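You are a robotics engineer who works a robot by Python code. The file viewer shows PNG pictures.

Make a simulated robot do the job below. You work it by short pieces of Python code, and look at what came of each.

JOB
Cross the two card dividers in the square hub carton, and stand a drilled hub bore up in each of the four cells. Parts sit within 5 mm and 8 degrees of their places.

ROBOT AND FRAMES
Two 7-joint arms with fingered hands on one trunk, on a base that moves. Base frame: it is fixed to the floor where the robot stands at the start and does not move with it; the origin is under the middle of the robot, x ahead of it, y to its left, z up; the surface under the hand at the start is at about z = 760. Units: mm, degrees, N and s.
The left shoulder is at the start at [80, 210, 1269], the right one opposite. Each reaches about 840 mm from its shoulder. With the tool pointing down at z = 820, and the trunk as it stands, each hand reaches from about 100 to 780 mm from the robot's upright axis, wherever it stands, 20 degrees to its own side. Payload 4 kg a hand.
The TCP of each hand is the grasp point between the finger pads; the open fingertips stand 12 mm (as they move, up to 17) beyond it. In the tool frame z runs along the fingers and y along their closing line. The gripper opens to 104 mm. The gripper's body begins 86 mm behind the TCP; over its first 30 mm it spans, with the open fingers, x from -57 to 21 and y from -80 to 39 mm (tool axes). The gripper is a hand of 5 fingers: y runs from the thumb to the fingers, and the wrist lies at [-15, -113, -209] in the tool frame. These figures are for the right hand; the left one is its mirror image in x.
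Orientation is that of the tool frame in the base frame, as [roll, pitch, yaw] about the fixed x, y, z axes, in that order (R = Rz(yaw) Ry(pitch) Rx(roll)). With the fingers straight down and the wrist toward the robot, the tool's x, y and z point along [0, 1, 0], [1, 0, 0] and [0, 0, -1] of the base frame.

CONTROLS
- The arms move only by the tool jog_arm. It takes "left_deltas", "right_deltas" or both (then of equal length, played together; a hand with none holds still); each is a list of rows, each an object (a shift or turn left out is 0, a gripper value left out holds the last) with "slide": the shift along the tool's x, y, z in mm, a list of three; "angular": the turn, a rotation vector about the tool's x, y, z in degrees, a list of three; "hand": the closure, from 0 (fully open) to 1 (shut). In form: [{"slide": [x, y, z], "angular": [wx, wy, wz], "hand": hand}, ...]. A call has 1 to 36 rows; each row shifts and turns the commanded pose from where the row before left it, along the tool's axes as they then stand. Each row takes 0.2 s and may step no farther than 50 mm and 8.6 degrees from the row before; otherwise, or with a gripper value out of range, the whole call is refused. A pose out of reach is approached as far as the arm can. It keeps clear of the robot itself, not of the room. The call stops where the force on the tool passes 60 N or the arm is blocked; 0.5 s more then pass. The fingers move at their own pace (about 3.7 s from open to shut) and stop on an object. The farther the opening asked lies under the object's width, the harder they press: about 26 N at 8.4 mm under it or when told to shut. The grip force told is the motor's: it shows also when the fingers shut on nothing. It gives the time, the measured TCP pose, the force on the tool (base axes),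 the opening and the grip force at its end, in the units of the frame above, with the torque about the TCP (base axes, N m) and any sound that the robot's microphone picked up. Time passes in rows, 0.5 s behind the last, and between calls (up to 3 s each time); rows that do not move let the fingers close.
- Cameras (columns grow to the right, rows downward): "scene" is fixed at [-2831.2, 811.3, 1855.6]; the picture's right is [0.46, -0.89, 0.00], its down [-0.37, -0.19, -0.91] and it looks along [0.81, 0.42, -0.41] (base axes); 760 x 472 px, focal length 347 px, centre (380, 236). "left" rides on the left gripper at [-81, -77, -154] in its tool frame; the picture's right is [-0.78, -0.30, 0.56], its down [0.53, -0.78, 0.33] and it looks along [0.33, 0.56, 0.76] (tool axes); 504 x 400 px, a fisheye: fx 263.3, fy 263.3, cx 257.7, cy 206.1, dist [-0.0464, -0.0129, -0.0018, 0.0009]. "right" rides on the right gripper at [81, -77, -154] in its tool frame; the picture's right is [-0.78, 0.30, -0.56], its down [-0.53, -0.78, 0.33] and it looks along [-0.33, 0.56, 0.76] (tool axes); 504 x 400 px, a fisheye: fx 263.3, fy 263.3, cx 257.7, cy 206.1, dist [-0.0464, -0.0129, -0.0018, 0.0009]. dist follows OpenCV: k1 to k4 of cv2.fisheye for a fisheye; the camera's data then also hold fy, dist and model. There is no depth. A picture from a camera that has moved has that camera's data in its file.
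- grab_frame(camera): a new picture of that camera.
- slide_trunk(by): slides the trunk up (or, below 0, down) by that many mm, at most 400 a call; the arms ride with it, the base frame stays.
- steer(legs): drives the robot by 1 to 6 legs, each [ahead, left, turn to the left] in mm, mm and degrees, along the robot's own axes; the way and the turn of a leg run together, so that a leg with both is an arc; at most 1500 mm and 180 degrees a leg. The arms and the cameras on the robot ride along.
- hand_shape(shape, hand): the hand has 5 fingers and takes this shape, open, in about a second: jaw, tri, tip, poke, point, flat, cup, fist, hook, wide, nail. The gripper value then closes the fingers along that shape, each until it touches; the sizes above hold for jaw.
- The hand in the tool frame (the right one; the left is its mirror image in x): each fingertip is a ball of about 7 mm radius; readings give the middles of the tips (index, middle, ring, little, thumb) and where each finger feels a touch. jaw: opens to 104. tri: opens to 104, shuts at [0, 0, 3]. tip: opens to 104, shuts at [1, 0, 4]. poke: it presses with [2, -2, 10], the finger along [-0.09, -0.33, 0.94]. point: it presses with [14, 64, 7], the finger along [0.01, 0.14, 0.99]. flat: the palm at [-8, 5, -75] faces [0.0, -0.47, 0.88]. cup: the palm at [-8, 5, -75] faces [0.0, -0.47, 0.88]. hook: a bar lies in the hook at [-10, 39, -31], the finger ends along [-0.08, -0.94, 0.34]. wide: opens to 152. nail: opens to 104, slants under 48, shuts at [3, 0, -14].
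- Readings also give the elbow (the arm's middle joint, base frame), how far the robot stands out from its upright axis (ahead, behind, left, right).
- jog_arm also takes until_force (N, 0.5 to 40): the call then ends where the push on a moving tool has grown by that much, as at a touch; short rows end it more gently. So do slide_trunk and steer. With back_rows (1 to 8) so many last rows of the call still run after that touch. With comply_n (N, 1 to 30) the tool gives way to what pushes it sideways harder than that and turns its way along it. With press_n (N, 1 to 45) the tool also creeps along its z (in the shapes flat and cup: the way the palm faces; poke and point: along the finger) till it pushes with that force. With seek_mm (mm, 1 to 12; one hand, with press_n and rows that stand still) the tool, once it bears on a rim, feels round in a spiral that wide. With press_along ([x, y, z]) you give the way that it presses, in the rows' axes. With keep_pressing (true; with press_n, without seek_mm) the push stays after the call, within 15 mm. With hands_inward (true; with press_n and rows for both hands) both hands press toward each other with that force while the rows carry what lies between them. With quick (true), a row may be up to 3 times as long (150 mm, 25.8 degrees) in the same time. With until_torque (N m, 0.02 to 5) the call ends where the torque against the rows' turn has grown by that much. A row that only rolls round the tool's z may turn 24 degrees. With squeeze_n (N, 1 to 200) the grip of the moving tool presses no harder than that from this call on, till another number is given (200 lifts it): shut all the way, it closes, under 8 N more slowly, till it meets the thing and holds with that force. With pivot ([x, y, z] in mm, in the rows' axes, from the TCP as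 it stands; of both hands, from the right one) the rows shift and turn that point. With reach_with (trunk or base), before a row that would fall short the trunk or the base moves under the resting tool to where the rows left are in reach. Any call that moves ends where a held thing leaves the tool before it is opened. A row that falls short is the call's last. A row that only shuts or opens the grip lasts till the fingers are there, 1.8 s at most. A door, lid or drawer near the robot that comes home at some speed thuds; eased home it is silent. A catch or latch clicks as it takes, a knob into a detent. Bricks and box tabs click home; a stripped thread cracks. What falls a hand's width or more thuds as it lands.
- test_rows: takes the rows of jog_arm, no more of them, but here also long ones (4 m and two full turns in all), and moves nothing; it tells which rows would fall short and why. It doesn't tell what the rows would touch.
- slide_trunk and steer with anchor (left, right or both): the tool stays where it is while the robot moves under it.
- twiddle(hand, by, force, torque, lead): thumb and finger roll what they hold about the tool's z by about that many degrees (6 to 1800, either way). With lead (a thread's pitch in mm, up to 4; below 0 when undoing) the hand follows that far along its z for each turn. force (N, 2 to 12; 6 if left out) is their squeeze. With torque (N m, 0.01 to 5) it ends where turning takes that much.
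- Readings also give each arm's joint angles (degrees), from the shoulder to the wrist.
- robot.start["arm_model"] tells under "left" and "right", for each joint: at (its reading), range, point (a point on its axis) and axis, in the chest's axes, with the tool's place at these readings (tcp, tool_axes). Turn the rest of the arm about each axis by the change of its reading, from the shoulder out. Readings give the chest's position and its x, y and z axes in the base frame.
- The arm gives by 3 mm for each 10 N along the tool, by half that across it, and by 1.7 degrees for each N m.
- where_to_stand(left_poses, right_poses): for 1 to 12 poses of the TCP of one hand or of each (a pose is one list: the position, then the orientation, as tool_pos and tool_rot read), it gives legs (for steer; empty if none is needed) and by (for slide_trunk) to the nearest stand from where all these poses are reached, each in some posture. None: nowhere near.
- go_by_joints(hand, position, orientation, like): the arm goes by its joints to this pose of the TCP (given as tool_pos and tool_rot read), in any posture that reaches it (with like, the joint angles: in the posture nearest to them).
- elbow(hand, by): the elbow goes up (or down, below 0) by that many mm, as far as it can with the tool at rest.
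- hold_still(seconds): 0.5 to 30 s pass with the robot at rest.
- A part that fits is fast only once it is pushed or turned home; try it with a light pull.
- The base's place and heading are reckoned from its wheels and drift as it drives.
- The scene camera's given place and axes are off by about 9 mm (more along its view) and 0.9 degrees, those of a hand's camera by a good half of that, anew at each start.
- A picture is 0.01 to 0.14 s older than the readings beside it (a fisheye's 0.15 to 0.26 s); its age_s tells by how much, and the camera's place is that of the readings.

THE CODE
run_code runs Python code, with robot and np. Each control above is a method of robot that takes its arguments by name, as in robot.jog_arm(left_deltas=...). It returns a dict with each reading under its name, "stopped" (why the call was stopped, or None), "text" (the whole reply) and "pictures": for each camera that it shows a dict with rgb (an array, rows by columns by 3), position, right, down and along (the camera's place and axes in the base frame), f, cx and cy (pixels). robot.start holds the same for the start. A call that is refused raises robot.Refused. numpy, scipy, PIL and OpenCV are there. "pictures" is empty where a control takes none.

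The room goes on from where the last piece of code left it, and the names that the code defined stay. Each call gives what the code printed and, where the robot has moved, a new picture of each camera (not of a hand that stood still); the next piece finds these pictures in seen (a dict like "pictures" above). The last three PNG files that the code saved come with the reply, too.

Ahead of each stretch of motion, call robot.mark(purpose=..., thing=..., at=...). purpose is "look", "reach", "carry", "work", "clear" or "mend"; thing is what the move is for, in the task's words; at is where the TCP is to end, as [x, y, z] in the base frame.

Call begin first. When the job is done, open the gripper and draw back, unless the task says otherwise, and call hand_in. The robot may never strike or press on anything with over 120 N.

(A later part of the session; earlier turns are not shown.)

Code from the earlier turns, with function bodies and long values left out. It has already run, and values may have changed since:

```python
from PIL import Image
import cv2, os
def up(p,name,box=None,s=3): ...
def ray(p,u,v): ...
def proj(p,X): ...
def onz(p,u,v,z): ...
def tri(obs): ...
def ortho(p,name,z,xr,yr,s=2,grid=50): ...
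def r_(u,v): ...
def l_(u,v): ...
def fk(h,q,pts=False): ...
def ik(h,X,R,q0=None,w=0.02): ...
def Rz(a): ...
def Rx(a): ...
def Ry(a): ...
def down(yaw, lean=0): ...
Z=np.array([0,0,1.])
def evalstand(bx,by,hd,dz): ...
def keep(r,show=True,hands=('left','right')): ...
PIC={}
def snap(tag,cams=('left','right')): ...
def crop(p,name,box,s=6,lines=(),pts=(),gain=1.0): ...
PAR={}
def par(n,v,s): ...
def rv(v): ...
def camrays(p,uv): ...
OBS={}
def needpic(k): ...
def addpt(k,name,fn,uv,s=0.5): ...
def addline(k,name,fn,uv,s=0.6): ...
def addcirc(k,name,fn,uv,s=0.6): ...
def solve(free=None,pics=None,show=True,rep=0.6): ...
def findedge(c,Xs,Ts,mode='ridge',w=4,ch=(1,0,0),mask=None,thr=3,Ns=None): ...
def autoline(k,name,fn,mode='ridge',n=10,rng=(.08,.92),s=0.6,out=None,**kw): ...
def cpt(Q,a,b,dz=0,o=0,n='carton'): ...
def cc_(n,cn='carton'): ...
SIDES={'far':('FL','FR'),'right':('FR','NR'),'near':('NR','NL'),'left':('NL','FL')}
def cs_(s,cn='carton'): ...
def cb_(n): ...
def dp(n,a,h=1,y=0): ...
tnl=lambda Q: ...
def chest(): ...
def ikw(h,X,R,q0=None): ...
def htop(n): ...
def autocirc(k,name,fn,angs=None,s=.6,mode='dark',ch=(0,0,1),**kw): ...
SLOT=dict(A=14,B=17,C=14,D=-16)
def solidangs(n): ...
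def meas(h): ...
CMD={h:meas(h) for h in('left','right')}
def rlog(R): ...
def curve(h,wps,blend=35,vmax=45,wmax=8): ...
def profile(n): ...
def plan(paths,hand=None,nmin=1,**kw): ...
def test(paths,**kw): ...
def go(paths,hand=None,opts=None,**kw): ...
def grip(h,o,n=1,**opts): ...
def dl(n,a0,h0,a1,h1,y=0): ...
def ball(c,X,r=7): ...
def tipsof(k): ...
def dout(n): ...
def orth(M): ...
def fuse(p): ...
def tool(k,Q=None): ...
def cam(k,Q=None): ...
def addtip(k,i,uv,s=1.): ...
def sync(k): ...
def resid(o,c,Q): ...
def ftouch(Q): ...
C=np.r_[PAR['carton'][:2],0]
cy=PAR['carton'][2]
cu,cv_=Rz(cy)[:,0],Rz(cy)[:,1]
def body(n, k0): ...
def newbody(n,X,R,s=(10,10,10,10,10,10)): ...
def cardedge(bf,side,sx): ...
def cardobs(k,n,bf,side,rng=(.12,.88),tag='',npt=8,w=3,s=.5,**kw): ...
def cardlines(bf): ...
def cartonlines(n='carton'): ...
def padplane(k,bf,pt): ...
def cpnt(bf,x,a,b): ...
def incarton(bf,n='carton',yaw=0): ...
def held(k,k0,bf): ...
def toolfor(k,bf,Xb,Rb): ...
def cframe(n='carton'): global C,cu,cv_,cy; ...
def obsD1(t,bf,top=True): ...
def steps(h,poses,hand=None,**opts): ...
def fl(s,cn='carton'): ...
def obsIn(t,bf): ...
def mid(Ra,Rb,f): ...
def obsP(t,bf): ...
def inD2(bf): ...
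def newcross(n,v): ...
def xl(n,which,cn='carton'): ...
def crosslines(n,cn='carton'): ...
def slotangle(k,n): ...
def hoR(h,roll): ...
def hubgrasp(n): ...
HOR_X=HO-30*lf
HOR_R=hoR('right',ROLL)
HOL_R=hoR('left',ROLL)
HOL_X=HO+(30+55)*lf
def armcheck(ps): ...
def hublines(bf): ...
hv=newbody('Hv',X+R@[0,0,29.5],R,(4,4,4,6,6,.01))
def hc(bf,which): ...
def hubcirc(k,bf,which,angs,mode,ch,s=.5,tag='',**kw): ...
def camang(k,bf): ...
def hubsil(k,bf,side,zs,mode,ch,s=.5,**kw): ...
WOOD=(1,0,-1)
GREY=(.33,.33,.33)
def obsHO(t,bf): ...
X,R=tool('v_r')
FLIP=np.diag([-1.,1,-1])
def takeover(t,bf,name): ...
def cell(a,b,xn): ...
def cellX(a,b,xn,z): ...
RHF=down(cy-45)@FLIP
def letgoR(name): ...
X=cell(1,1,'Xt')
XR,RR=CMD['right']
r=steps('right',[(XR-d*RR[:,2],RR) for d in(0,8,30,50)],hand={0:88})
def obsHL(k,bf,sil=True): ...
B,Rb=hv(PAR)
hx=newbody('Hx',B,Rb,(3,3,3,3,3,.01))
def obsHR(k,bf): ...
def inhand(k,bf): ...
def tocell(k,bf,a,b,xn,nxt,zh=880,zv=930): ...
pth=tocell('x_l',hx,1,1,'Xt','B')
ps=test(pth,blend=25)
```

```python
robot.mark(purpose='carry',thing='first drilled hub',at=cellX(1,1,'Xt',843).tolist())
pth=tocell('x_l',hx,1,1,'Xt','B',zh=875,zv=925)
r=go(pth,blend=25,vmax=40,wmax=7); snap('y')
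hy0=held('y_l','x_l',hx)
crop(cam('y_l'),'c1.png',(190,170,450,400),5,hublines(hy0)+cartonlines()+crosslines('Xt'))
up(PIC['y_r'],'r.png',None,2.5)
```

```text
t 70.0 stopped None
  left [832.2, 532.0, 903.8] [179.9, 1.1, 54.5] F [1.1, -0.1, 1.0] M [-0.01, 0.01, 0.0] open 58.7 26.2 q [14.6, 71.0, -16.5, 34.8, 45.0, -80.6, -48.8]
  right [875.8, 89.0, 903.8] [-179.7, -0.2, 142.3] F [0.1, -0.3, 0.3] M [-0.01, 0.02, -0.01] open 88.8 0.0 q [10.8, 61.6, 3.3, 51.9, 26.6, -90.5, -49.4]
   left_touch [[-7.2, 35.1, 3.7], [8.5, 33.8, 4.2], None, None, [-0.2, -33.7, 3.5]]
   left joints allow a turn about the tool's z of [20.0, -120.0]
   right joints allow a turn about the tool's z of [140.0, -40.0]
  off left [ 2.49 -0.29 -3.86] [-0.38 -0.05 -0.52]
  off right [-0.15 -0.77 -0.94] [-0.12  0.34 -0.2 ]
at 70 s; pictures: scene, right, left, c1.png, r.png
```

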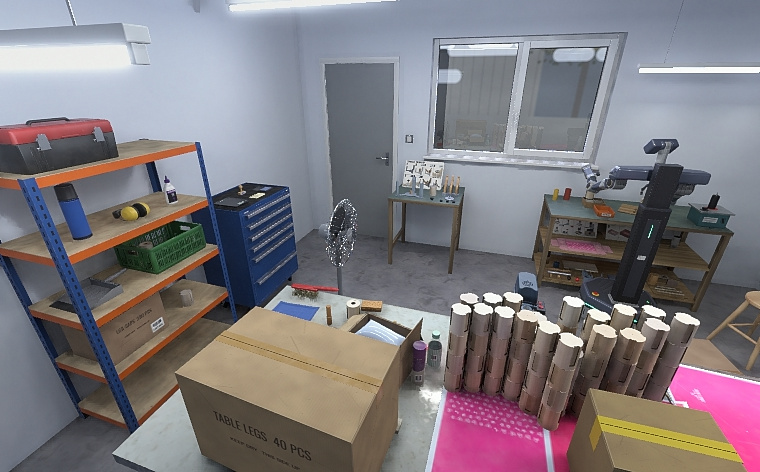

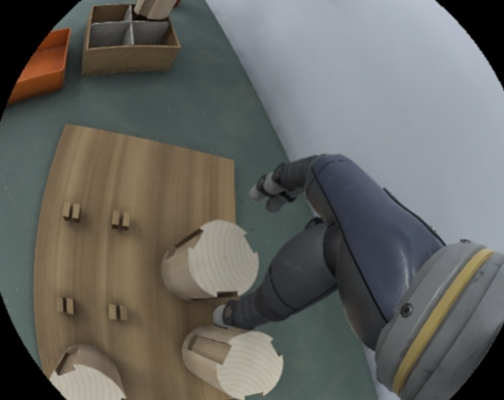

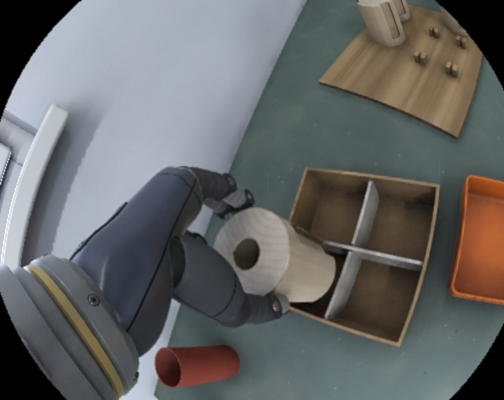

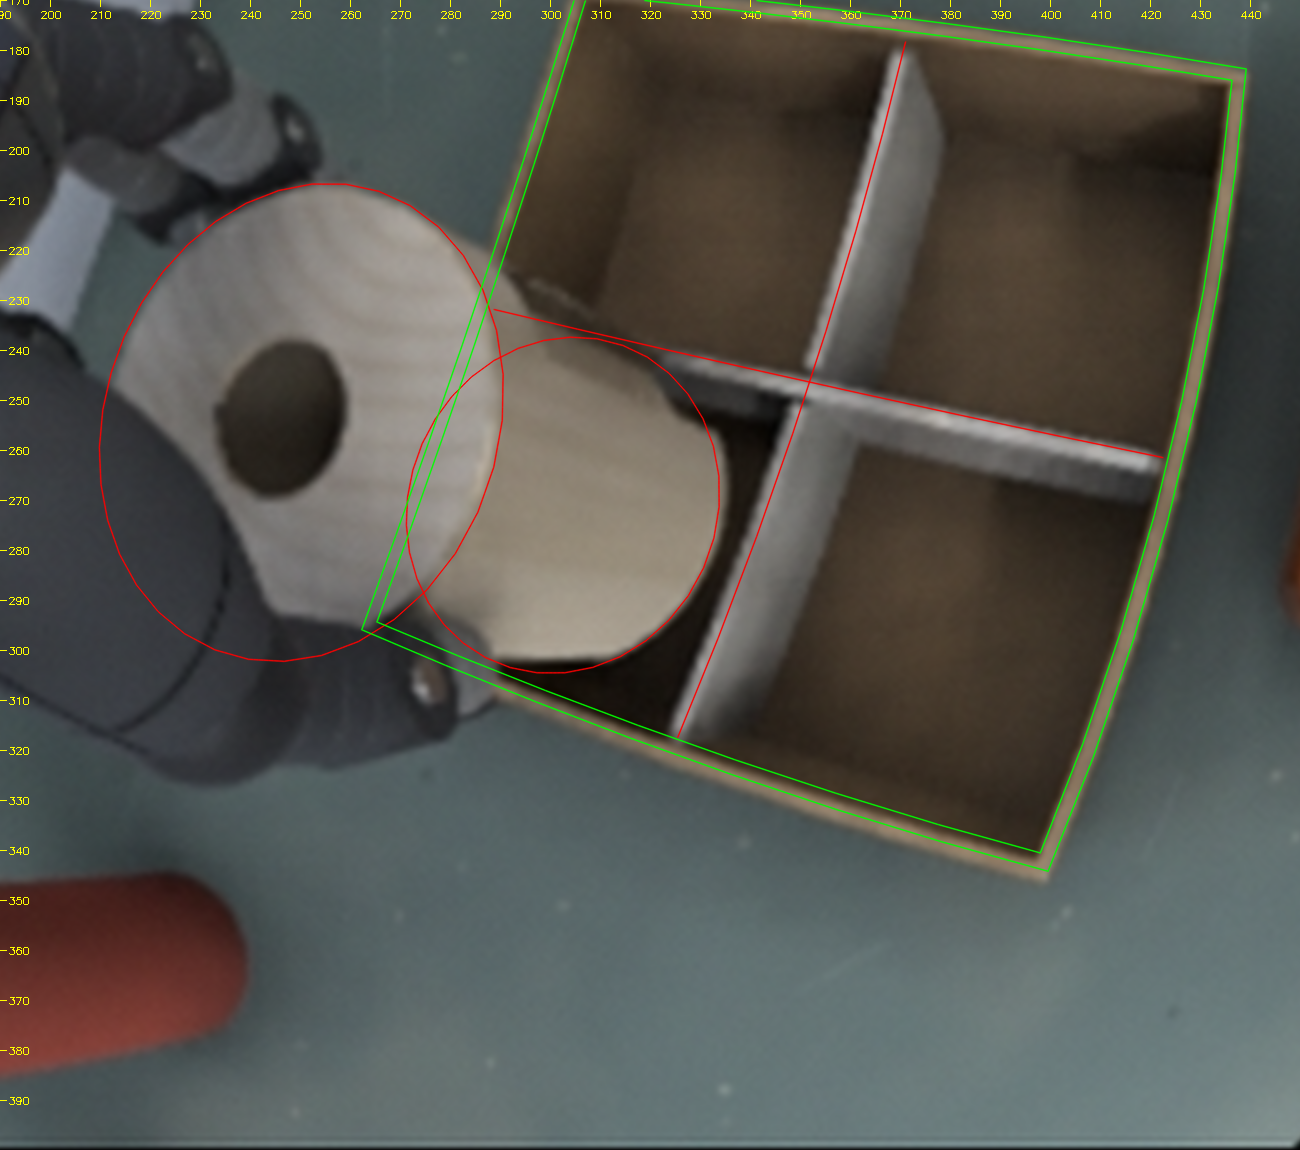

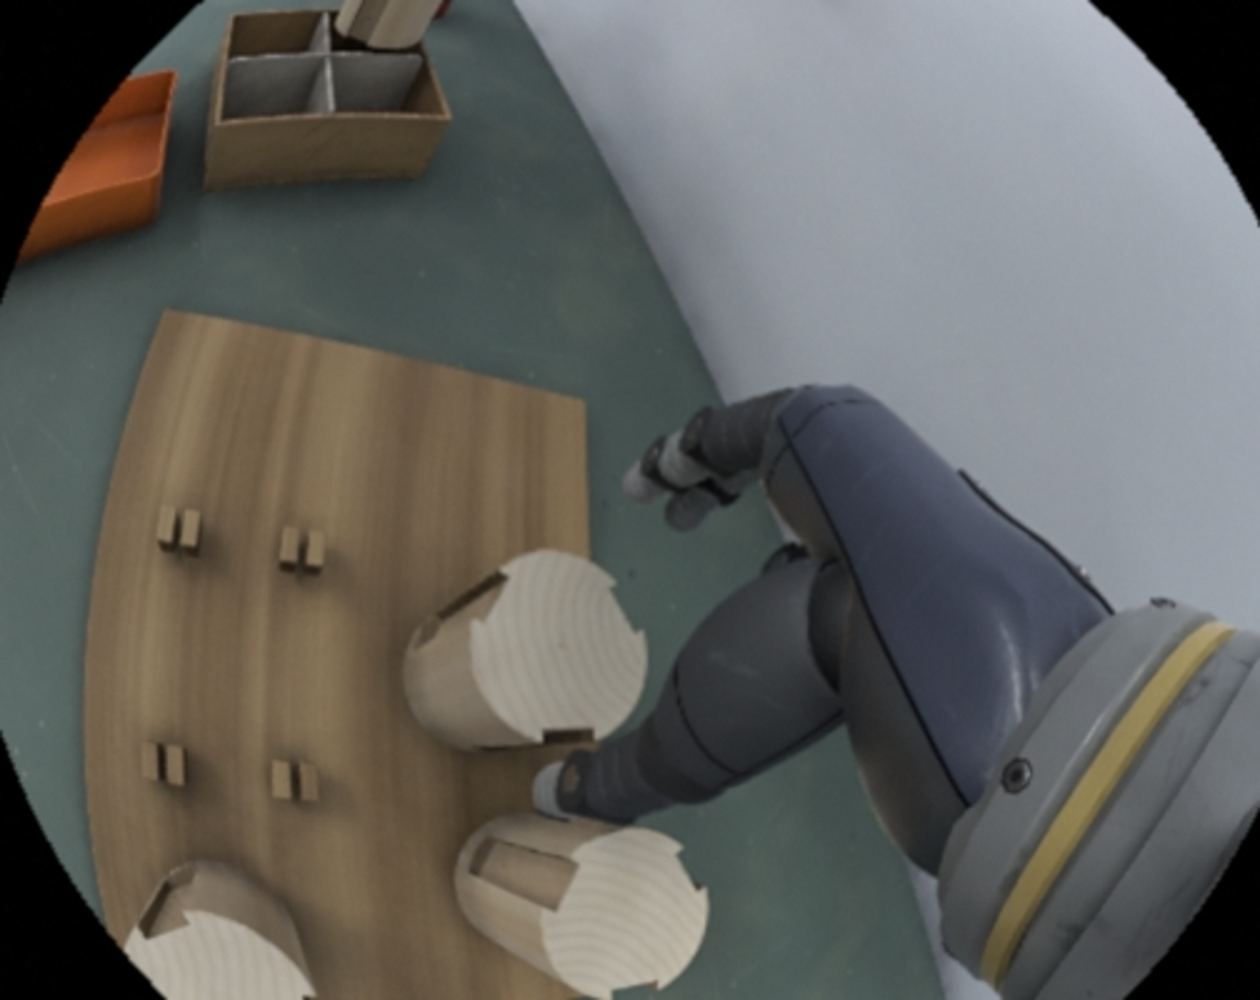

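```python
LHAND=np.array([(0,255),(70,245),(160,160),(200,160),(238,170),(260,190),(260,212),(240,260),(250,287),(292,288),(294,316),(250,332),(215,335),(170,310),(140,400),(0,400)],np.float32)
def hidden(c,X,hubs,m=5):
    for B,N in hubs:
        Pp=c['position']+np.linspace(.3,1,120)[:,None]*(X-c['position'])-B; z=Pp@N; rr=np.linalg.norm(Pp-z[:,None]*N,axis=1)
        if ((np.abs(z)<48+m*.5)&(rr<35+m)).any(): return True
    if c['cam']=='left' and cv2.pointPolygonTest(LHAND,tuple(map(float,proj(c,X))),True)>-4: return True
    return False
def visline(k,name,fn,hubs,fs,s=.6,**kw):
    A,B=fn(PAR); T=(B-A)/np.linalg.norm(B-A); c=cam(k); Xs=[A+(B-A)*f for f in fs]; Xs=[X for X in Xs if not hidden(c,X,hubs)]
    OBS.pop((k,name),None); addline(k,name,fn,findedge(c,Xs,[T]*len(Xs),'ridge',**kw),s)
def obsCarton(k,xn,hubs,cn='carton',w=4):
    for s in SIDES: visline(k,'rim'+s,cs_(s,cn),hubs,np.linspace(.05,.95,16),w=w,thr=2)
    fs=np.r_[np.linspace(.05,.45,8),np.linspace(.55,.95,8)]
    for j in(1,2): visline(k,'x%d'%j,xl(xn,j,cn),hubs,fs,w=w,thr=1.5,ch=(0,.3,.7))
PLACED=[]
def hover(t,bf0,xprev,a,b,nxt=None):
    B,Rb=bf0(PAR); k=t+'_l'; needpic(k); X,R=tool(k); n='H'+t
    Bt,Rt=R.T@(B-X),R.T@Rb; par(n,[0]*6,[1,1,.4,1.5,1.5,.01])
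    def bf(Q): X,R=tool(k,Q); return X+R@(Bt+Q[n][:3]),R@Rt@rv(Q[n][3:])
    xn='X'+t; par(xn,PAR[xprev],[.7,.7,.7,.7,.3,.3])
    for it in range(3):
        B,Rb=bf(PAR); hubs=PLACED+[(B,Rb[:,2])]
        obsCarton(k,xn,hubs,w=5 if it==0 else 3); obsCarton(t+'_r',xn,hubs,w=3)
        a_=camang(k,bf); hubcirc(k,bf,'bore',np.arange(0,360,20),'light',GREY,w=4); hubcirc(k,bf,'flat',np.linspace(-27,50,12)*-1+0,'dark',GREY,w=3) if False else hubcirc(k,bf,'flat',np.linspace(-60,10,12),'dark',GREY,w=3)
        hubcirc(k,bf,'face',a_+np.linspace(-40,60,8),'light',WOOD,w=3,thr=1.,s=1.5)
        free=[n,xn,'e_'+k,'e_'+t+'_r']
        if nxt: autocirc(t+'_r','top'+nxt,htop(nxt),solidangs(nxt))
        solve(free,[k,t+'_r'],show=[xn,'e_'+k] if it==2 else False,rep=.7 if it==2 else 99)
    B,Rb=bf(PAR); Rc=Rz(cy); print('hub bottom',Rc.T@(B-Rb[:,2]*PAR['hlen'][0]/2-C),'tilt',np.degrees(Rc.T@Rb[:,2])[:2],'cell',cell(a,b,xn)); inhand(k,bf)
    crop(cam(k),'c1.png',(190,130,470,400),4.5,hublines(bf)+cartonlines()+crosslines(xn))
    return bf
print(camang('y_l',hy0))
hy=hover('y',hy0,'Xt',1,1,'B'); print(slotangle('y_r','B'),slotangle('y_r','C'))
crop(cam('y_r'),'c2.png',(70,0,200,90),8,hublines(hy)+cartonlines()+crosslines('Xy'))
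```

```text
-43.565119676917604
Xy [-0.26  1.06 -1.83  0.52 -0.14 -0.12] +- [0.2  0.25 0.19 0.32 0.3  0.25]
e_y_l [ 0.16 -1.34 -1.24 -0.02 -0.02  0.02] +- [0.2  0.22 0.31 0.09 0.09 0.08]
  res ('y_l', 'hubflat') 0.76
hub bottom [ 40.51  36.02 823.53] tilt [0.71 1.33] cell (array([39.5 , 39.63]), array([74.03, 73.44]))
in hand [-0.07 -0.09 32.71] [-0.36 -0.22 -0.02]
(np.float64(18.006697720887377), np.float64(35.0)) (np.float64(14.327946218625911), np.float64(38.333333333333336))
at 70 s; pictures: c1.png, c2.png
```

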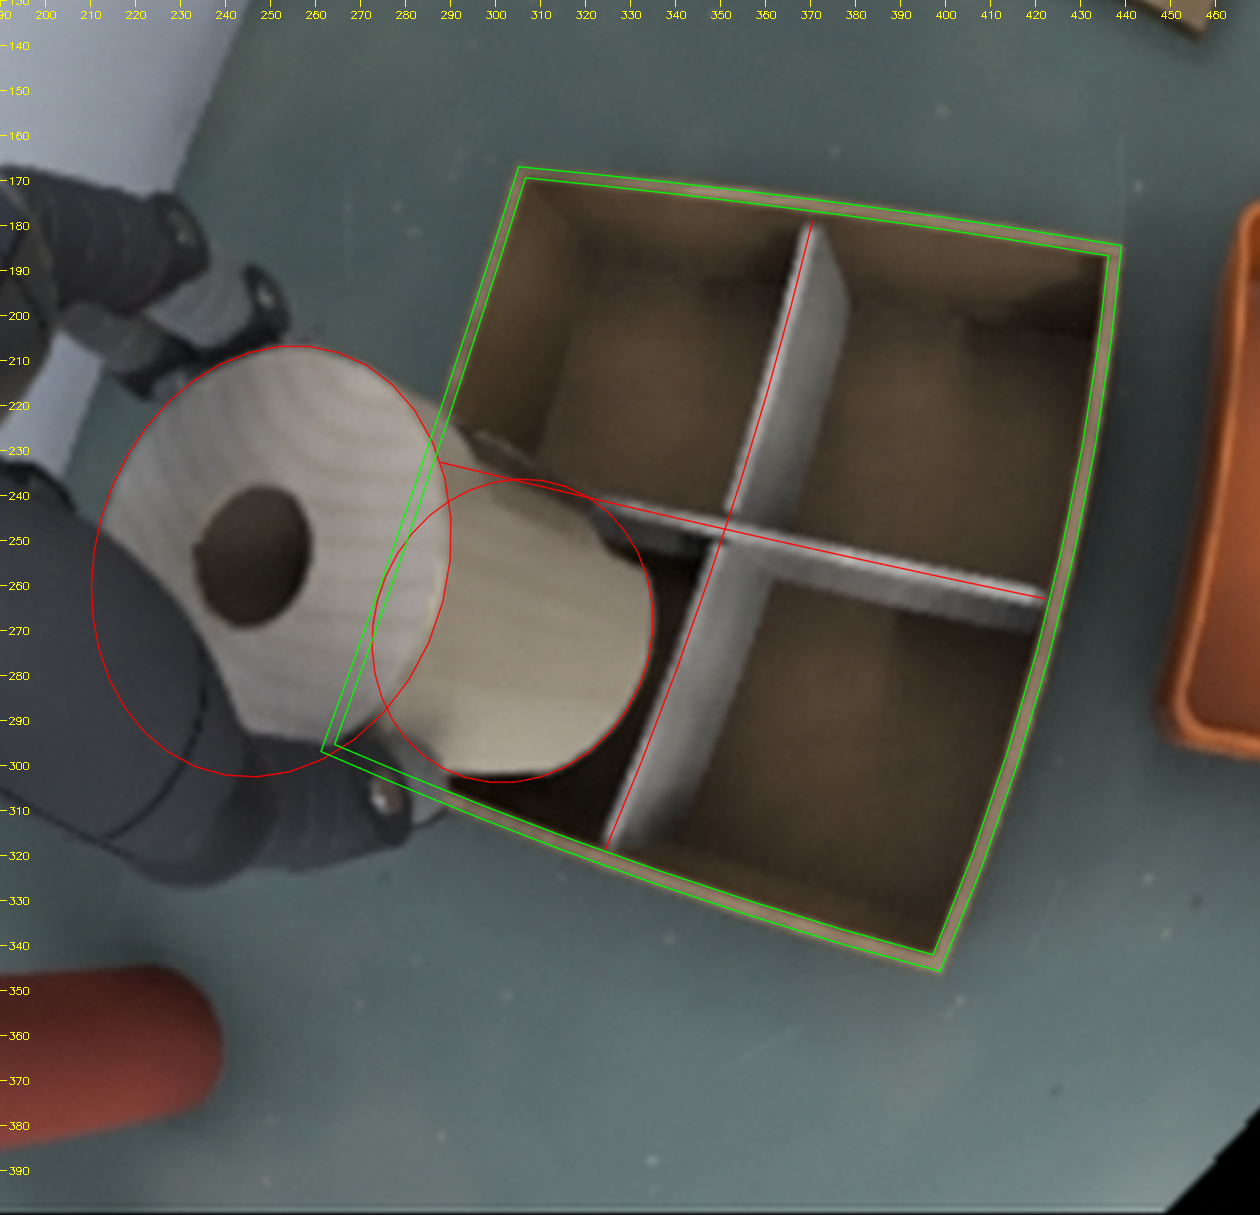

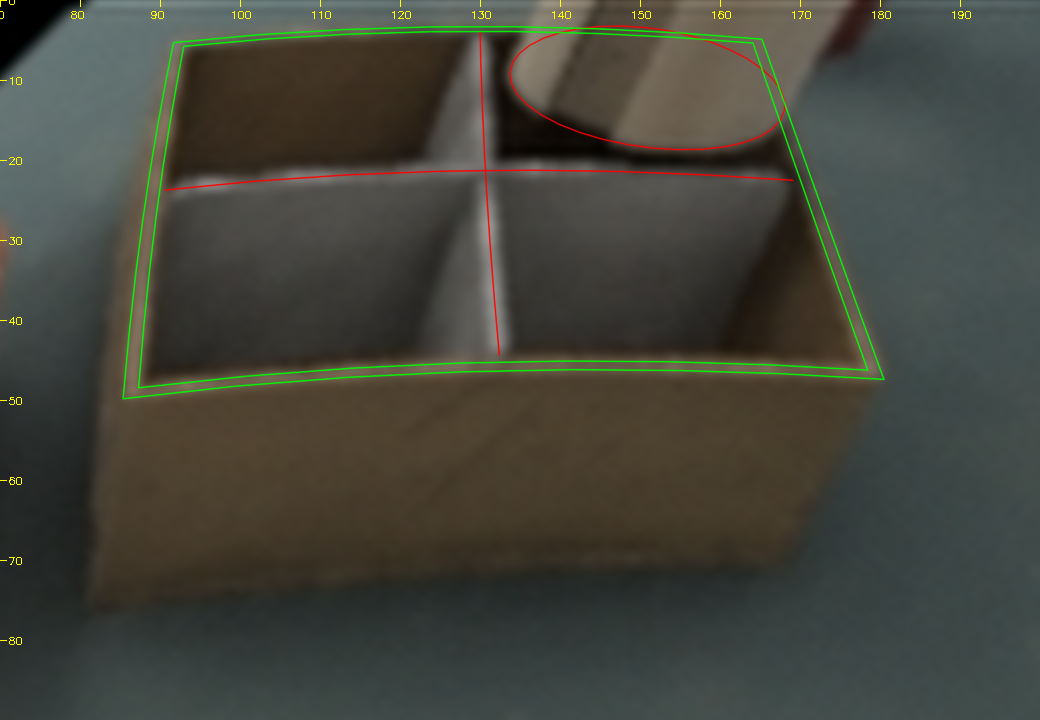

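```python
def insert(t,bf,a,b):
    k=t+'_l'; sync(k); L=PAR['hlen'][0]/2; B,Rb=bf(PAR); z0=B[2]-L
    zs=[max(z0-2,822),821,819.5,818,816.5,815,812,807,802,797,792,787,782,777,772,768,765.5,764,763,762,761,760]
    return steps('left',[toolfor(k,bf,cellX(a,b,'X'+t,z+L),RHF) for z in zs],until_force=4)
r=insert('y',hy,1,1); snap('z')
hz=held('z_l','y_l',hy); B,Rb=hz(PAR); print(Rz(cy).T@(B-C)-[0,0,47.85])
crop(cam('z_l'),'c1.png',(190,100,470,400),3.5,hublines(hz)); crop(cam('z_r'),'c2.png',(70,0,200,90),7)
```

```text
t 74.9 stopped None
  left [828.5, 532.0, 844.4] [-179.7, -0.5, 55.1] F [-0.9, -0.2, 0.8] M [-0.01, 0.01, 0.0] open 58.7 26.2 q [14.6, 64.3, -17.0, 35.9, 43.4, -74.4, -51.6]
   left_touch [[-7.1, 34.4, 4.6], [8.0, 34.6, 3.3], None, None, [-1.1, -33.9, 3.0]]
   left joints allow a turn about the tool's z of [20.0, -120.0]
  off [-1.43 -0.3   3.83] [ 0.19 -0.21  0.07]
[ 38.08  39.67 764.26]
at 75 s; pictures: scene, left, c1.png, c2.png
```

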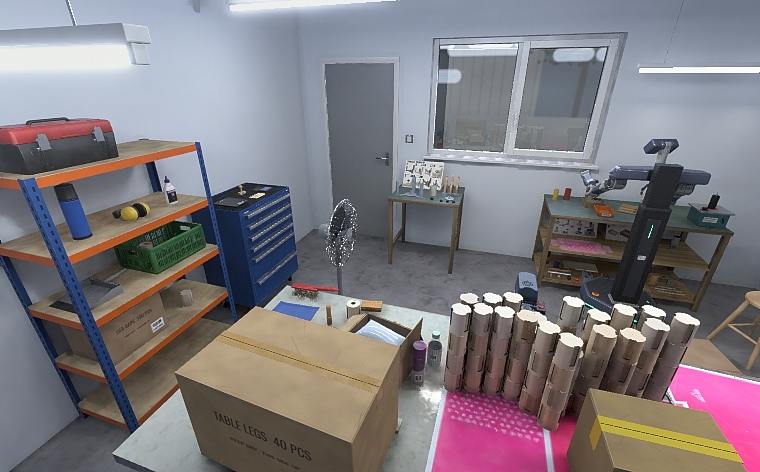

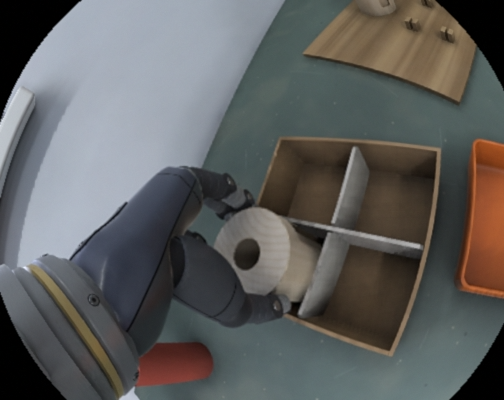

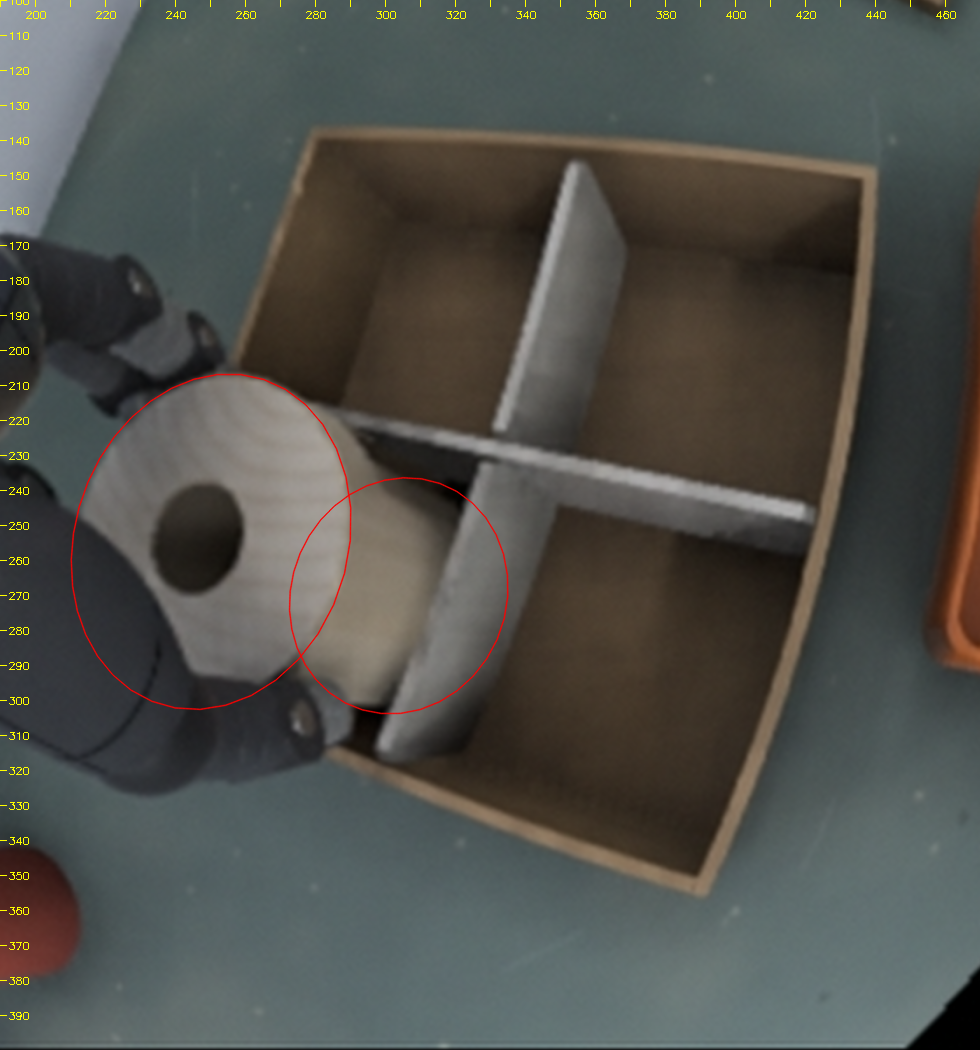

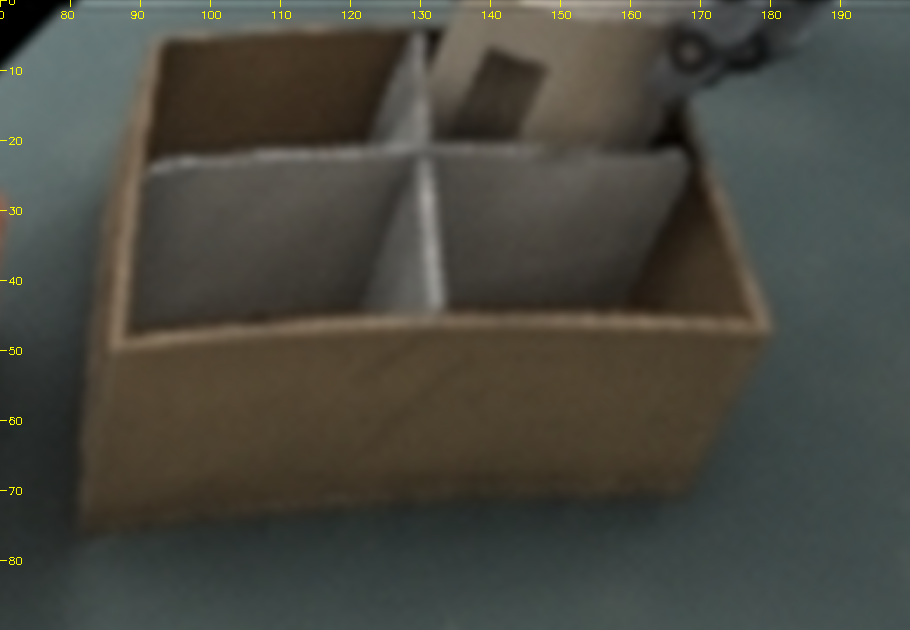

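```python
def seated(t,bf,xprev):
    xn='X'+t; par(xn,PAR[xprev],[.7,.7,.7,.7,.3,.3])
    for it in range(2):
        B,Rb=bf(PAR); obsCarton(t+'_l',xn,PLACED+[(B,Rb[:,2])],w=4); solve([xn,'e_'+t+'_l'],[t+'_l'],show=[xn] if it else False,rep=1)
    B,Rb=bf(PAR); Rc=Rz(cy); print('hub bottom',Rc.T@(B-Rb[:,2]*PAR['hlen'][0]/2-C),'tilt',np.degrees(Rc.T@Rb[:,2])[:2])
seated('z',hz,'Xy')
X,R=CMD['left']; r=steps('left',[(X-d*Z,R) for d in(.8,1.6,2.4,3.2,4)],until_force=3)
```

```text
Xz [-0.35  1.15 -1.7   0.85 -0.15 -0.12] +- [0.23 0.22 0.21 0.26 0.3  0.3 ]
hub bottom [ 37.73  40.35 763.82] tilt [-0.24 -0.16]
t 76.4 stopped stopped in row 5 (left hand): the force on the tool changed by as much as was asked; the commanded pose now lies on the row's line, as far along as the tool got
  left [828.1, 531.9, 844.0] [-179.8, -0.5, 55.2] F [0.1, 0.2, 0.3] M [-0.06, -0.04, -0.02] open 58.6 26.0 q [14.7, 64.1, -17.0, 36.1, 43.4, -74.4, -51.6]
   left_touch [[-7.4, 34.8, 3.7], [8.0, 35.2, 4.2], None, None, [1.0, -34.1, 3.2]]
   left joints allow a turn about the tool's z of [20.0, -120.0]
   stopped in row 5 (left hand) the force on the tool changed by as much as was asked; the commanded pose now lies on the row's line, as far along as the tool got
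  off [-1.83 -0.4   7.43] [ 0.14 -0.29  0.17]
at 76 s; pictures: scene
```

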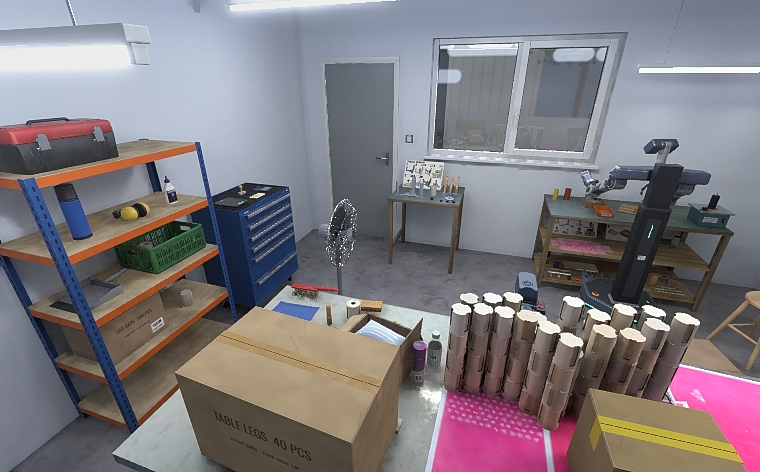

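```python
def releaseL(name):
    X,R=CMD['left']; robot.mark(purpose='clear',thing=name,at=(X+55*Z).tolist())
    return steps('left',[(X+dz*Z,R) for dz in(0,0,0,0,3,15,35,55)],hand={0:84})
def pickR(k,n,name):
    solve(['h'+n,'e_'+k],None,show=['h'+n],rep=9); sync(k); G,RG=hubgrasp(n)
    robot.mark(purpose='reach',thing=name,at=G.tolist())
    r=go({'right':[(G,RG)]},{'right':[(.5,84)]},nmin=5)
    assert not r['stopped'] and 'right_touch' not in r
    r=grip('right',0,squeeze_n=200); assert sum(t is not None for t in r['right_touch'])>=3; return r
def toHO(name,**kw):
    X0,R0_=CMD['right']; XL0,RL0=CMD['left']
    pth={'right':[(X0+50*Z,R0_),(X0+125*Z+(HOR_X-X0)*[.25,.25,0],mid(R0_,HOR_R,.2)),(HOR_X,HOR_R)],'left':[(XL0+55*Z+[-25,-15,0],mid(RL0,HOL_R,.15)),(HOL_X,HOL_R)]}
    robot.mark(purpose='carry',thing=name,at=HOR_X.tolist())
    return go(pth,{'left':90},blend=30,vmax=40,wmax=7)
def fitHO(t):
    X,R=tool(t+'_r'); bf=newbody('H'+t,X+R@[-1.5,.5,29.5],R,(4,4,2,6,6,.01))
    for it in range(3):
        obsHO(t,bf); solve(['H'+t,'e_%s_l'%t,'e_%s_r'%t],[t+'_l',t+'_r'],show=it==2,rep=.7)
    B,Rb=bf(PAR); X,R=tool(t+'_r'); print(R.T@(B-X),rlog(R.T@Rb))
    Image.fromarray(np.hstack([crop(cam(t+'_r'),None,(160,180,310,320),4.5,hublines(bf)),crop(cam(t+'_l'),None,(220,190,370,330),4.5,hublines(bf))])).save('c2.png'); return bf
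r=releaseL('first drilled hub'); snap('a1')
PLACED.append((cellX(1,1,'Xz',811),Z))
crop(cam('a1_l'),'c1.png',(190,130,470,400),3.5)
SLOT['B']=17.8
r=pickR('y_r','B','second drilled hub')
r=toHO('second drilled hub'); snap('b1'); hb1=fitHO('b1')
```

```text
t 80.0 stopped None
  left [828.6, 532.2, 896.6] [-179.7, -0.5, 55.1] F [-0.1, -0.8, 0.0] M [-0.02, 0.01, -0.03] open 85.5 0.1 q [14.8, 68.2, -16.6, 38.9, 43.0, -80.3, -47.9]
   left joints allow a turn about the tool's z of [20.0, -120.0]
  off [ 0.5  0.3 -2.4] [ 0.06  0.08 -0.1 ]
hB [875.93  89.76] +- [0.18 0.14]
t 81.5 stopped None
  right [878.1, 89.6, 844.3] [-179.9, -0.2, 143.8] F [0.6, -0.8, 0.8] M [0.02, -0.04, 0.02] open 86.1 0.1 q [10.9, 56.9, 3.5, 48.4, 27.6, -83.9, -54.6]
   right joints allow a turn about the tool's z of [140.0, -30.0]
  off right [ 2.17 -0.16 -0.44] [0.04 0.22 0.  ]
t 83.2 stopped None
  right [878.0, 89.3, 844.6] [-179.9, -0.2, 143.7] F [1.2, -0.6, -0.1] M [0.0, 0.03, -0.03] open 60.4 25.9 q [10.9, 56.9, 3.5, 48.5, 27.6, -84.0, -54.6]
   left_mean force [-0.02, 0.02, -0.31]
   right_mean force [0.07, -0.04, -0.22]
   right_touch [[9.0, 37.3, 4.1], [-7.6, 37.4, 4.6], None, None, [-0.1, -30.7, 2.5]]
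   right joints allow a turn about the tool's z of [140.0, -30.0]
  tips [[9.0, 41.9, 4.0], [-8.7, 41.9, 3.6], [-24.7, -7.1, -60.0], [-36.1, -7.4, -65.7], [0.1, -36.4, 2.2]]
t 86.9 stopped None
  right [679.7, 257.9, 1049.8] [89.9, -30.2, -169.9] F [-0.7, 0.6, -2.4] M [-0.05, 0.03, -0.02] open 57.1 25.9 q [-25.8, 26.5, 43.3, 82.7, 102.3, -81.6, -45.1]
  left [657.2, 371.7, 1047.2] [89.8, 30.3, 9.9] F [0.3, -0.2, 0.1] M [-0.02, -0.02, 0.0] open 91.1 0.1 q [-2.2, 23.8, 20.5, 80.5, 112.2, -81.6, -44.0]
   right_touch [[8.6, 36.9, 4.5], [-8.0, 37.1, 4.0], None, None, [1.9, -32.9, 2.7]]
   left joints allow a turn about the tool's z of [70.0, -230.0]
   right joints allow a turn about the tool's z of [230.0, -120.0]
  off right [ 2.19  0.15 -0.2 ] [ 0.05  0.21 -0.05]
  off left [-0.15  0.73 -2.8 ] [-0.22  0.27 -0.1 ]
Hb1 [ 674.9   286.41 1051.12   -0.     -1.4    -0.  ] +- [0.48 0.7  0.45 0.27 0.22 0.01]
[-0.7   2.35 29.3 ] [-0.04 -1.39  0.  ]
at 87 s; pictures: scene, right, left, c1.png, c2.png
```

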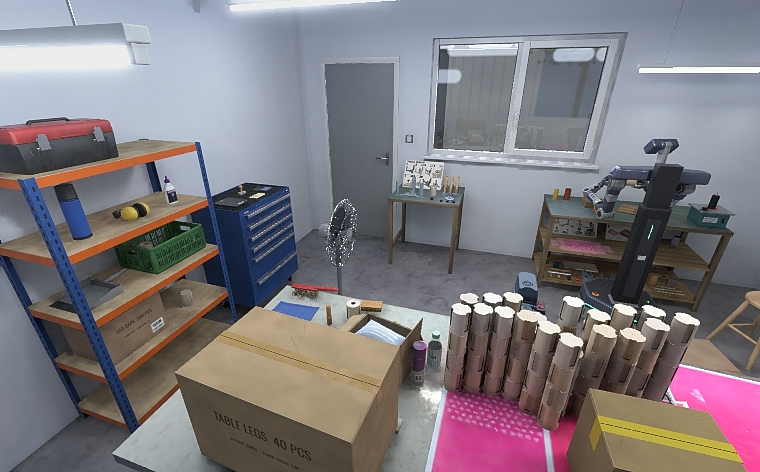

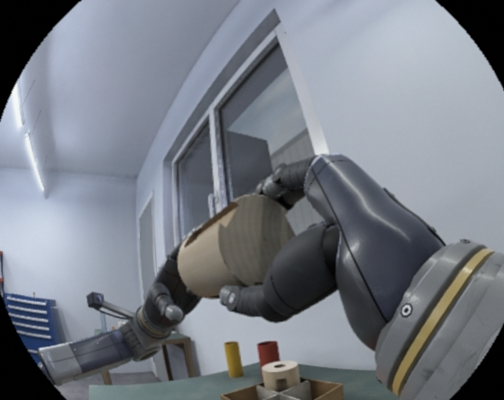

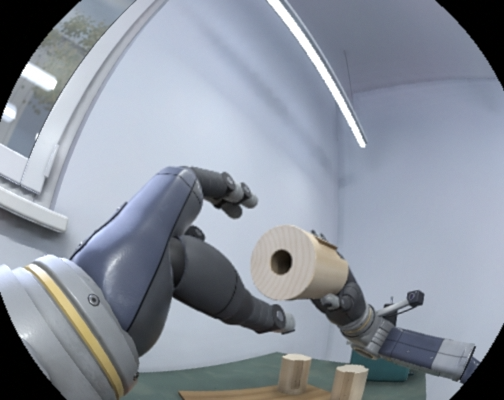

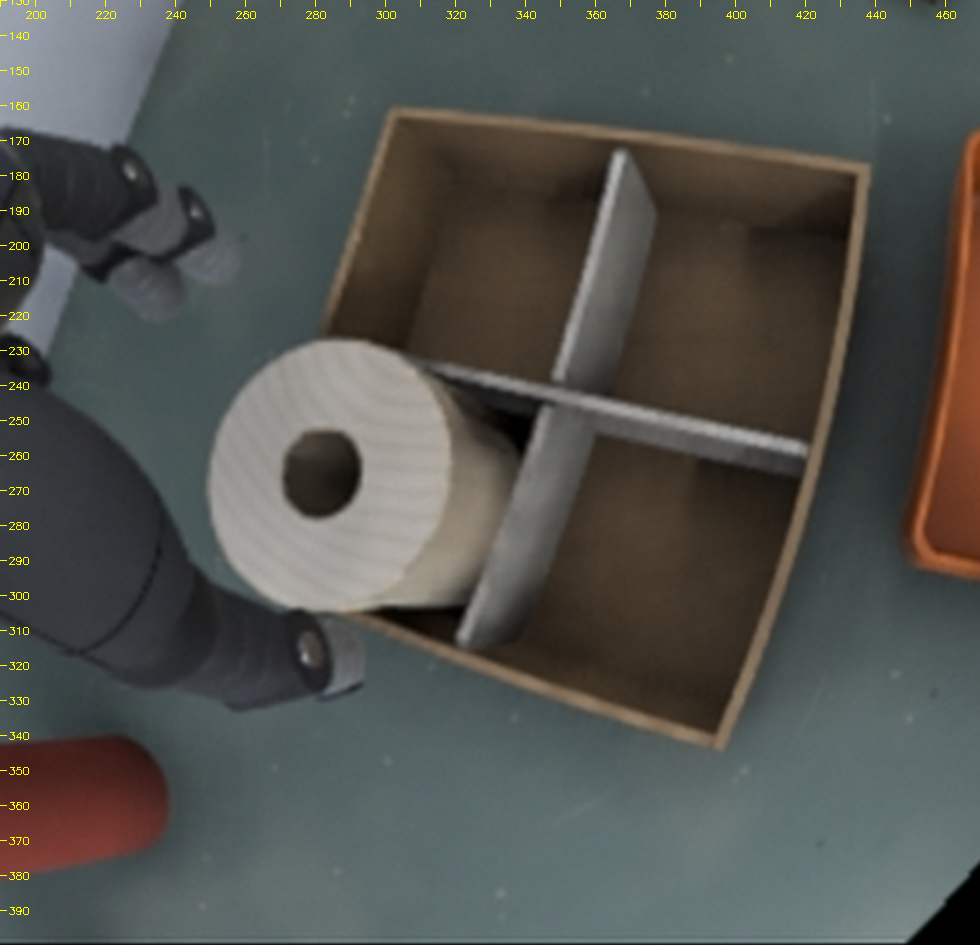

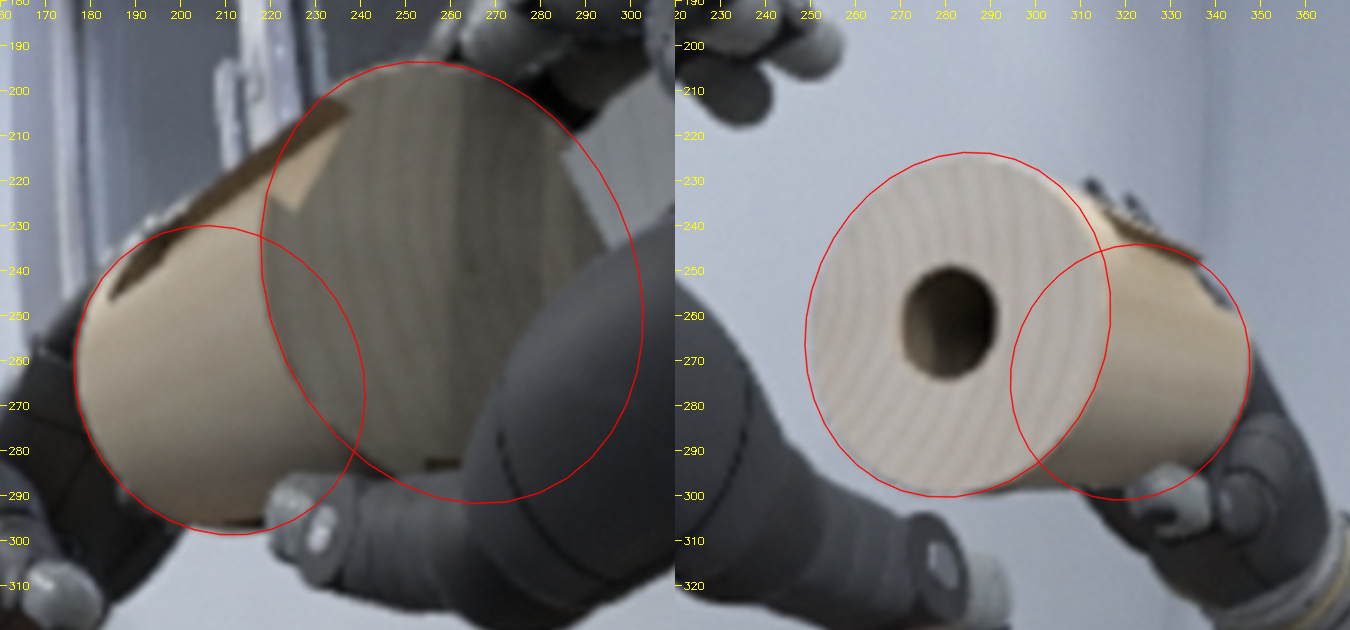

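```python
def flatview(k,bf,s=5):
    B,Rb=bf(PAR); g=np.arange(-45,45,1/s); U,V=np.meshgrid(g,-g); W=B+U[...,None]*Rb[:,0]+V[...,None]*Rb[:,1]-Rb[:,2]*PAR['hlen'][0]/2
    uv=proj(cam(k),W).astype(np.float32); im=np.ascontiguousarray(cv2.remap(np.asarray(PIC[k]['rgb']).astype(np.uint8),uv[...,0],uv[...,1],cv2.INTER_CUBIC)); im=np.clip(im*1.5,0,255).astype(np.uint8)
    for a in(6,126,246):
        for d in(-18,18):
            t=np.radians(a+d); cv2.line(im,(int((45+25*np.cos(t))*s),int((45-25*np.sin(t))*s)),(int((45+40*np.cos(t))*s),int((45-40*np.sin(t))*s)),(255,0,0))
    cv2.circle(im,(45*s,45*s),35*s,(0,255,0)); return im
Image.fromarray(np.hstack([flatview('v_r',hv),flatview('b1_r',hb1),flatview('x_r',hx)])).save('c1.png')
```

```text
at 87 s; pictures: c1.png
```

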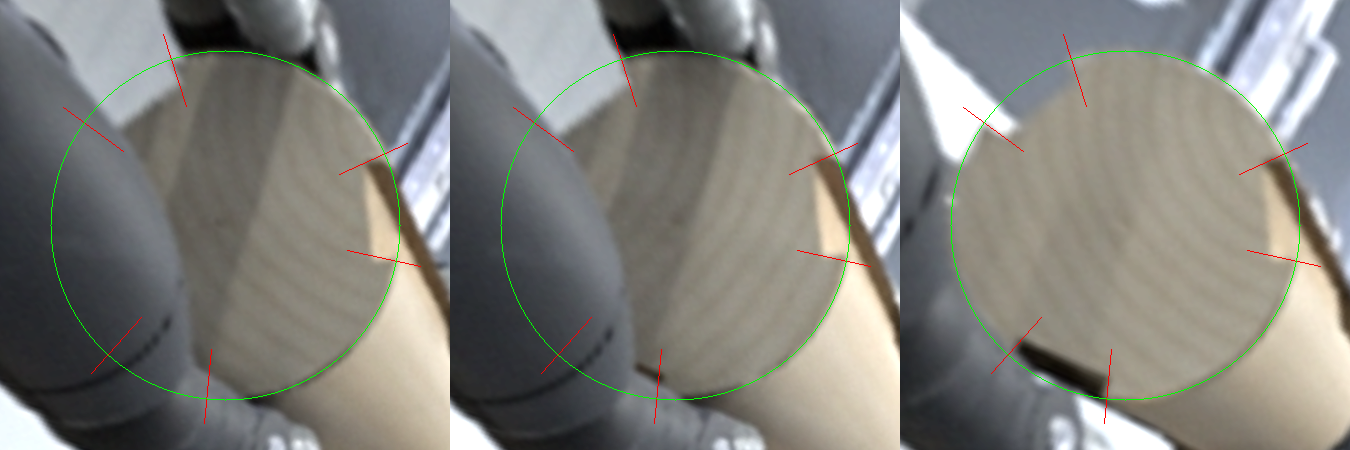

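```python
PAR['Hb1'][5]=2.0
def passover(t,t2,bf,name):
    r=takeover(t,bf,name); assert sum(x is not None for x in r['left_touch'])>=3 and r['left_gripper_force']>20
    XR,RR=CMD['right']; robot.mark(purpose='clear',thing=name,at=(XR-50*RR[:,2]).tolist())
    r=steps('right',[(XR-d*RR[:,2],RR) for d in(0,8,30,50)],hand={0:88}); snap(t2)
    B,Rb=bf(PAR); b=newbody('H'+t2,B,Rb,(3,3,3,3,3,.01))
    for it in range(3):
        obsHL(t2+'_l',b); obsHR(t2+'_r',b); solve(['H'+t2,'e_%s_l'%t2,'e_%s_r'%t2],[t2+'_l',t2+'_r'],show=it==2,rep=.8)
    inhand(t2+'_l',b); sync(t2+'_l'); sync(t2+'_r')
    Image.fromarray(np.hstack([crop(cam(t2+'_r'),None,(140,170,320,340),3,hublines(b)),crop(cam(t2+'_l'),None,(180,170,360,340),3,hublines(b))])).save('c3.png'); return b
hc1=passover('b1','c1',hb1,'second drilled hub')
B,Rb=hc1(PAR); X,R=tool('c1_l'); assert np.linalg.norm(rlog(R.T@Rb@FLIP))<5
robot.mark(purpose='carry',thing='second drilled hub',at=cellX(1,-1,'Xz',843).tolist())
pth=tocell('c1_l',hc1,1,-1,'Xz','C',zh=878,zv=940)
# come down 4 mm clear of the neighbour
pth['left']=[(X-4*cv_,R) for X,R in pth['left'][:1]]+[(X-2*cv_,R) for X,R in pth['left'][1:]]
ps=test(pth,blend=25)
def clearance(ps,k,bf):
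    X0,R0=tool(k); B,Rb=bf(PAR); a=np.linspace(0,2*np.pi,36); pts=np.concatenate([np.c_[35*np.cos(a),35*np.sin(a),0*a+z] for z in np.linspace(-48,48,13)]); pts=(B+pts@Rb.T-X0)@R0; out=[]
    for X,R in ps['left']:
        W=X+pts@R.T; out.append(min(np.maximum(np.hypot(W[:,0]-Bp[0],W[:,1]-Bp[1])-35,W[:,2]-859).min() for Bp,_ in PLACED))
    return np.array(out).round()
print(clearance(ps,'c1_l',hc1))
```

```text
t 88.3 stopped None
  left [671.1, 316.0, 1050.2] [89.1, 32.1, 8.8] F [0.4, 0.3, -0.8] M [0.03, 0.02, 0.01] open 83.8 0.0 q [-9.5, 22.7, 18.1, 82.0, 112.0, -72.9, -45.9]
   right_touch [[7.9, 37.2, 4.2], [-7.2, 37.2, 4.1], None, None, [-0.9, -31.7, 3.2]]
   left joints allow a turn about the tool's z of [120.0, -230.0]
  off left [ 0.99 -0.89 -0.56] [-0.08 -0.09  0.36]
t 90.0 stopped None
  left [671.1, 316.0, 1050.0] [89.1, 32.2, 8.5] F [-0.1, -1.2, -0.1] M [0.01, 0.05, -0.01] open 58.8 26.0 q [-9.5, 22.7, 18.1, 82.0, 111.9, -72.9, -45.8]
   left_mean force [-0.02, -0.21, 0.14]
   left_touch [[-7.5, 34.5, 3.8], [7.6, 35.1, 4.7], None, None, [0.4, -33.6, 2.7]]
   right_mean force [-0.18, 0.02, -1.68]
   right_touch [[8.7, 36.4, 3.9], [-7.6, 36.8, 4.3], None, None, [-0.8, -31.7, 2.7]]
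   left joints allow a turn about the tool's z of [120.0, -230.0]
  tips [[-8.7, 39.3, 4.2], [9.0, 38.4, 4.0], [24.1, -7.6, -60.6], [36.0, -8.1, -67.2], [-0.7, -39.4, 3.1]]
t 92.6 stopped None
  right [686.8, 206.6, 1050.6] [89.9, -30.1, -169.8] F [-0.3, -0.6, -0.3] M [0.03, 0.04, 0.03] open 87.6 0.1 q [-17.9, 28.2, 44.1, 81.1, 102.3, -88.9, -41.3]
   left_touch [[-8.3, 33.5, 4.2], [7.6, 34.9, 3.7], None, None, [-0.8, -34.8, 2.6]]
   right joints allow a turn about the tool's z of [230.0, -80.0]
  off [-0.29 -1.43  1.19] [ 0.08 -0.08  0.01]
Hc1 [ 676.28  287.04 1050.31    0.5     0.95   -0.  ] +- [0.47 0.57 0.44 0.19 0.18 0.01]
  res ('c1_l', 'hubface') 0.85
in hand [ 1.14  0.67 30.05] [-0.41  0.75 -0.03]
14 rows: every row is in reach
left fingertips at the last pose, as now bent (base frame): [[869.0, 424.0, 905.0], [880.0, 438.0, 905.0], [854.0, 476.0, 974.0], [861.0, 486.0, 979.0], [811.0, 475.0, 907.0]]
right fingertips at the last pose, as now bent (base frame): [[897.0, 35.0, 901.0], [911.0, 23.0, 901.0], [887.0, -32.0, 961.0], [895.0, -40.0, 967.0], [840.0, -51.0, 902.0]]
[196. 186. 169. 154. 143. 130. 118. 102.  88.  70.  53.  34.  16.  11.  10.]
at 93 s; pictures: scene, right, left, c3.png
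```

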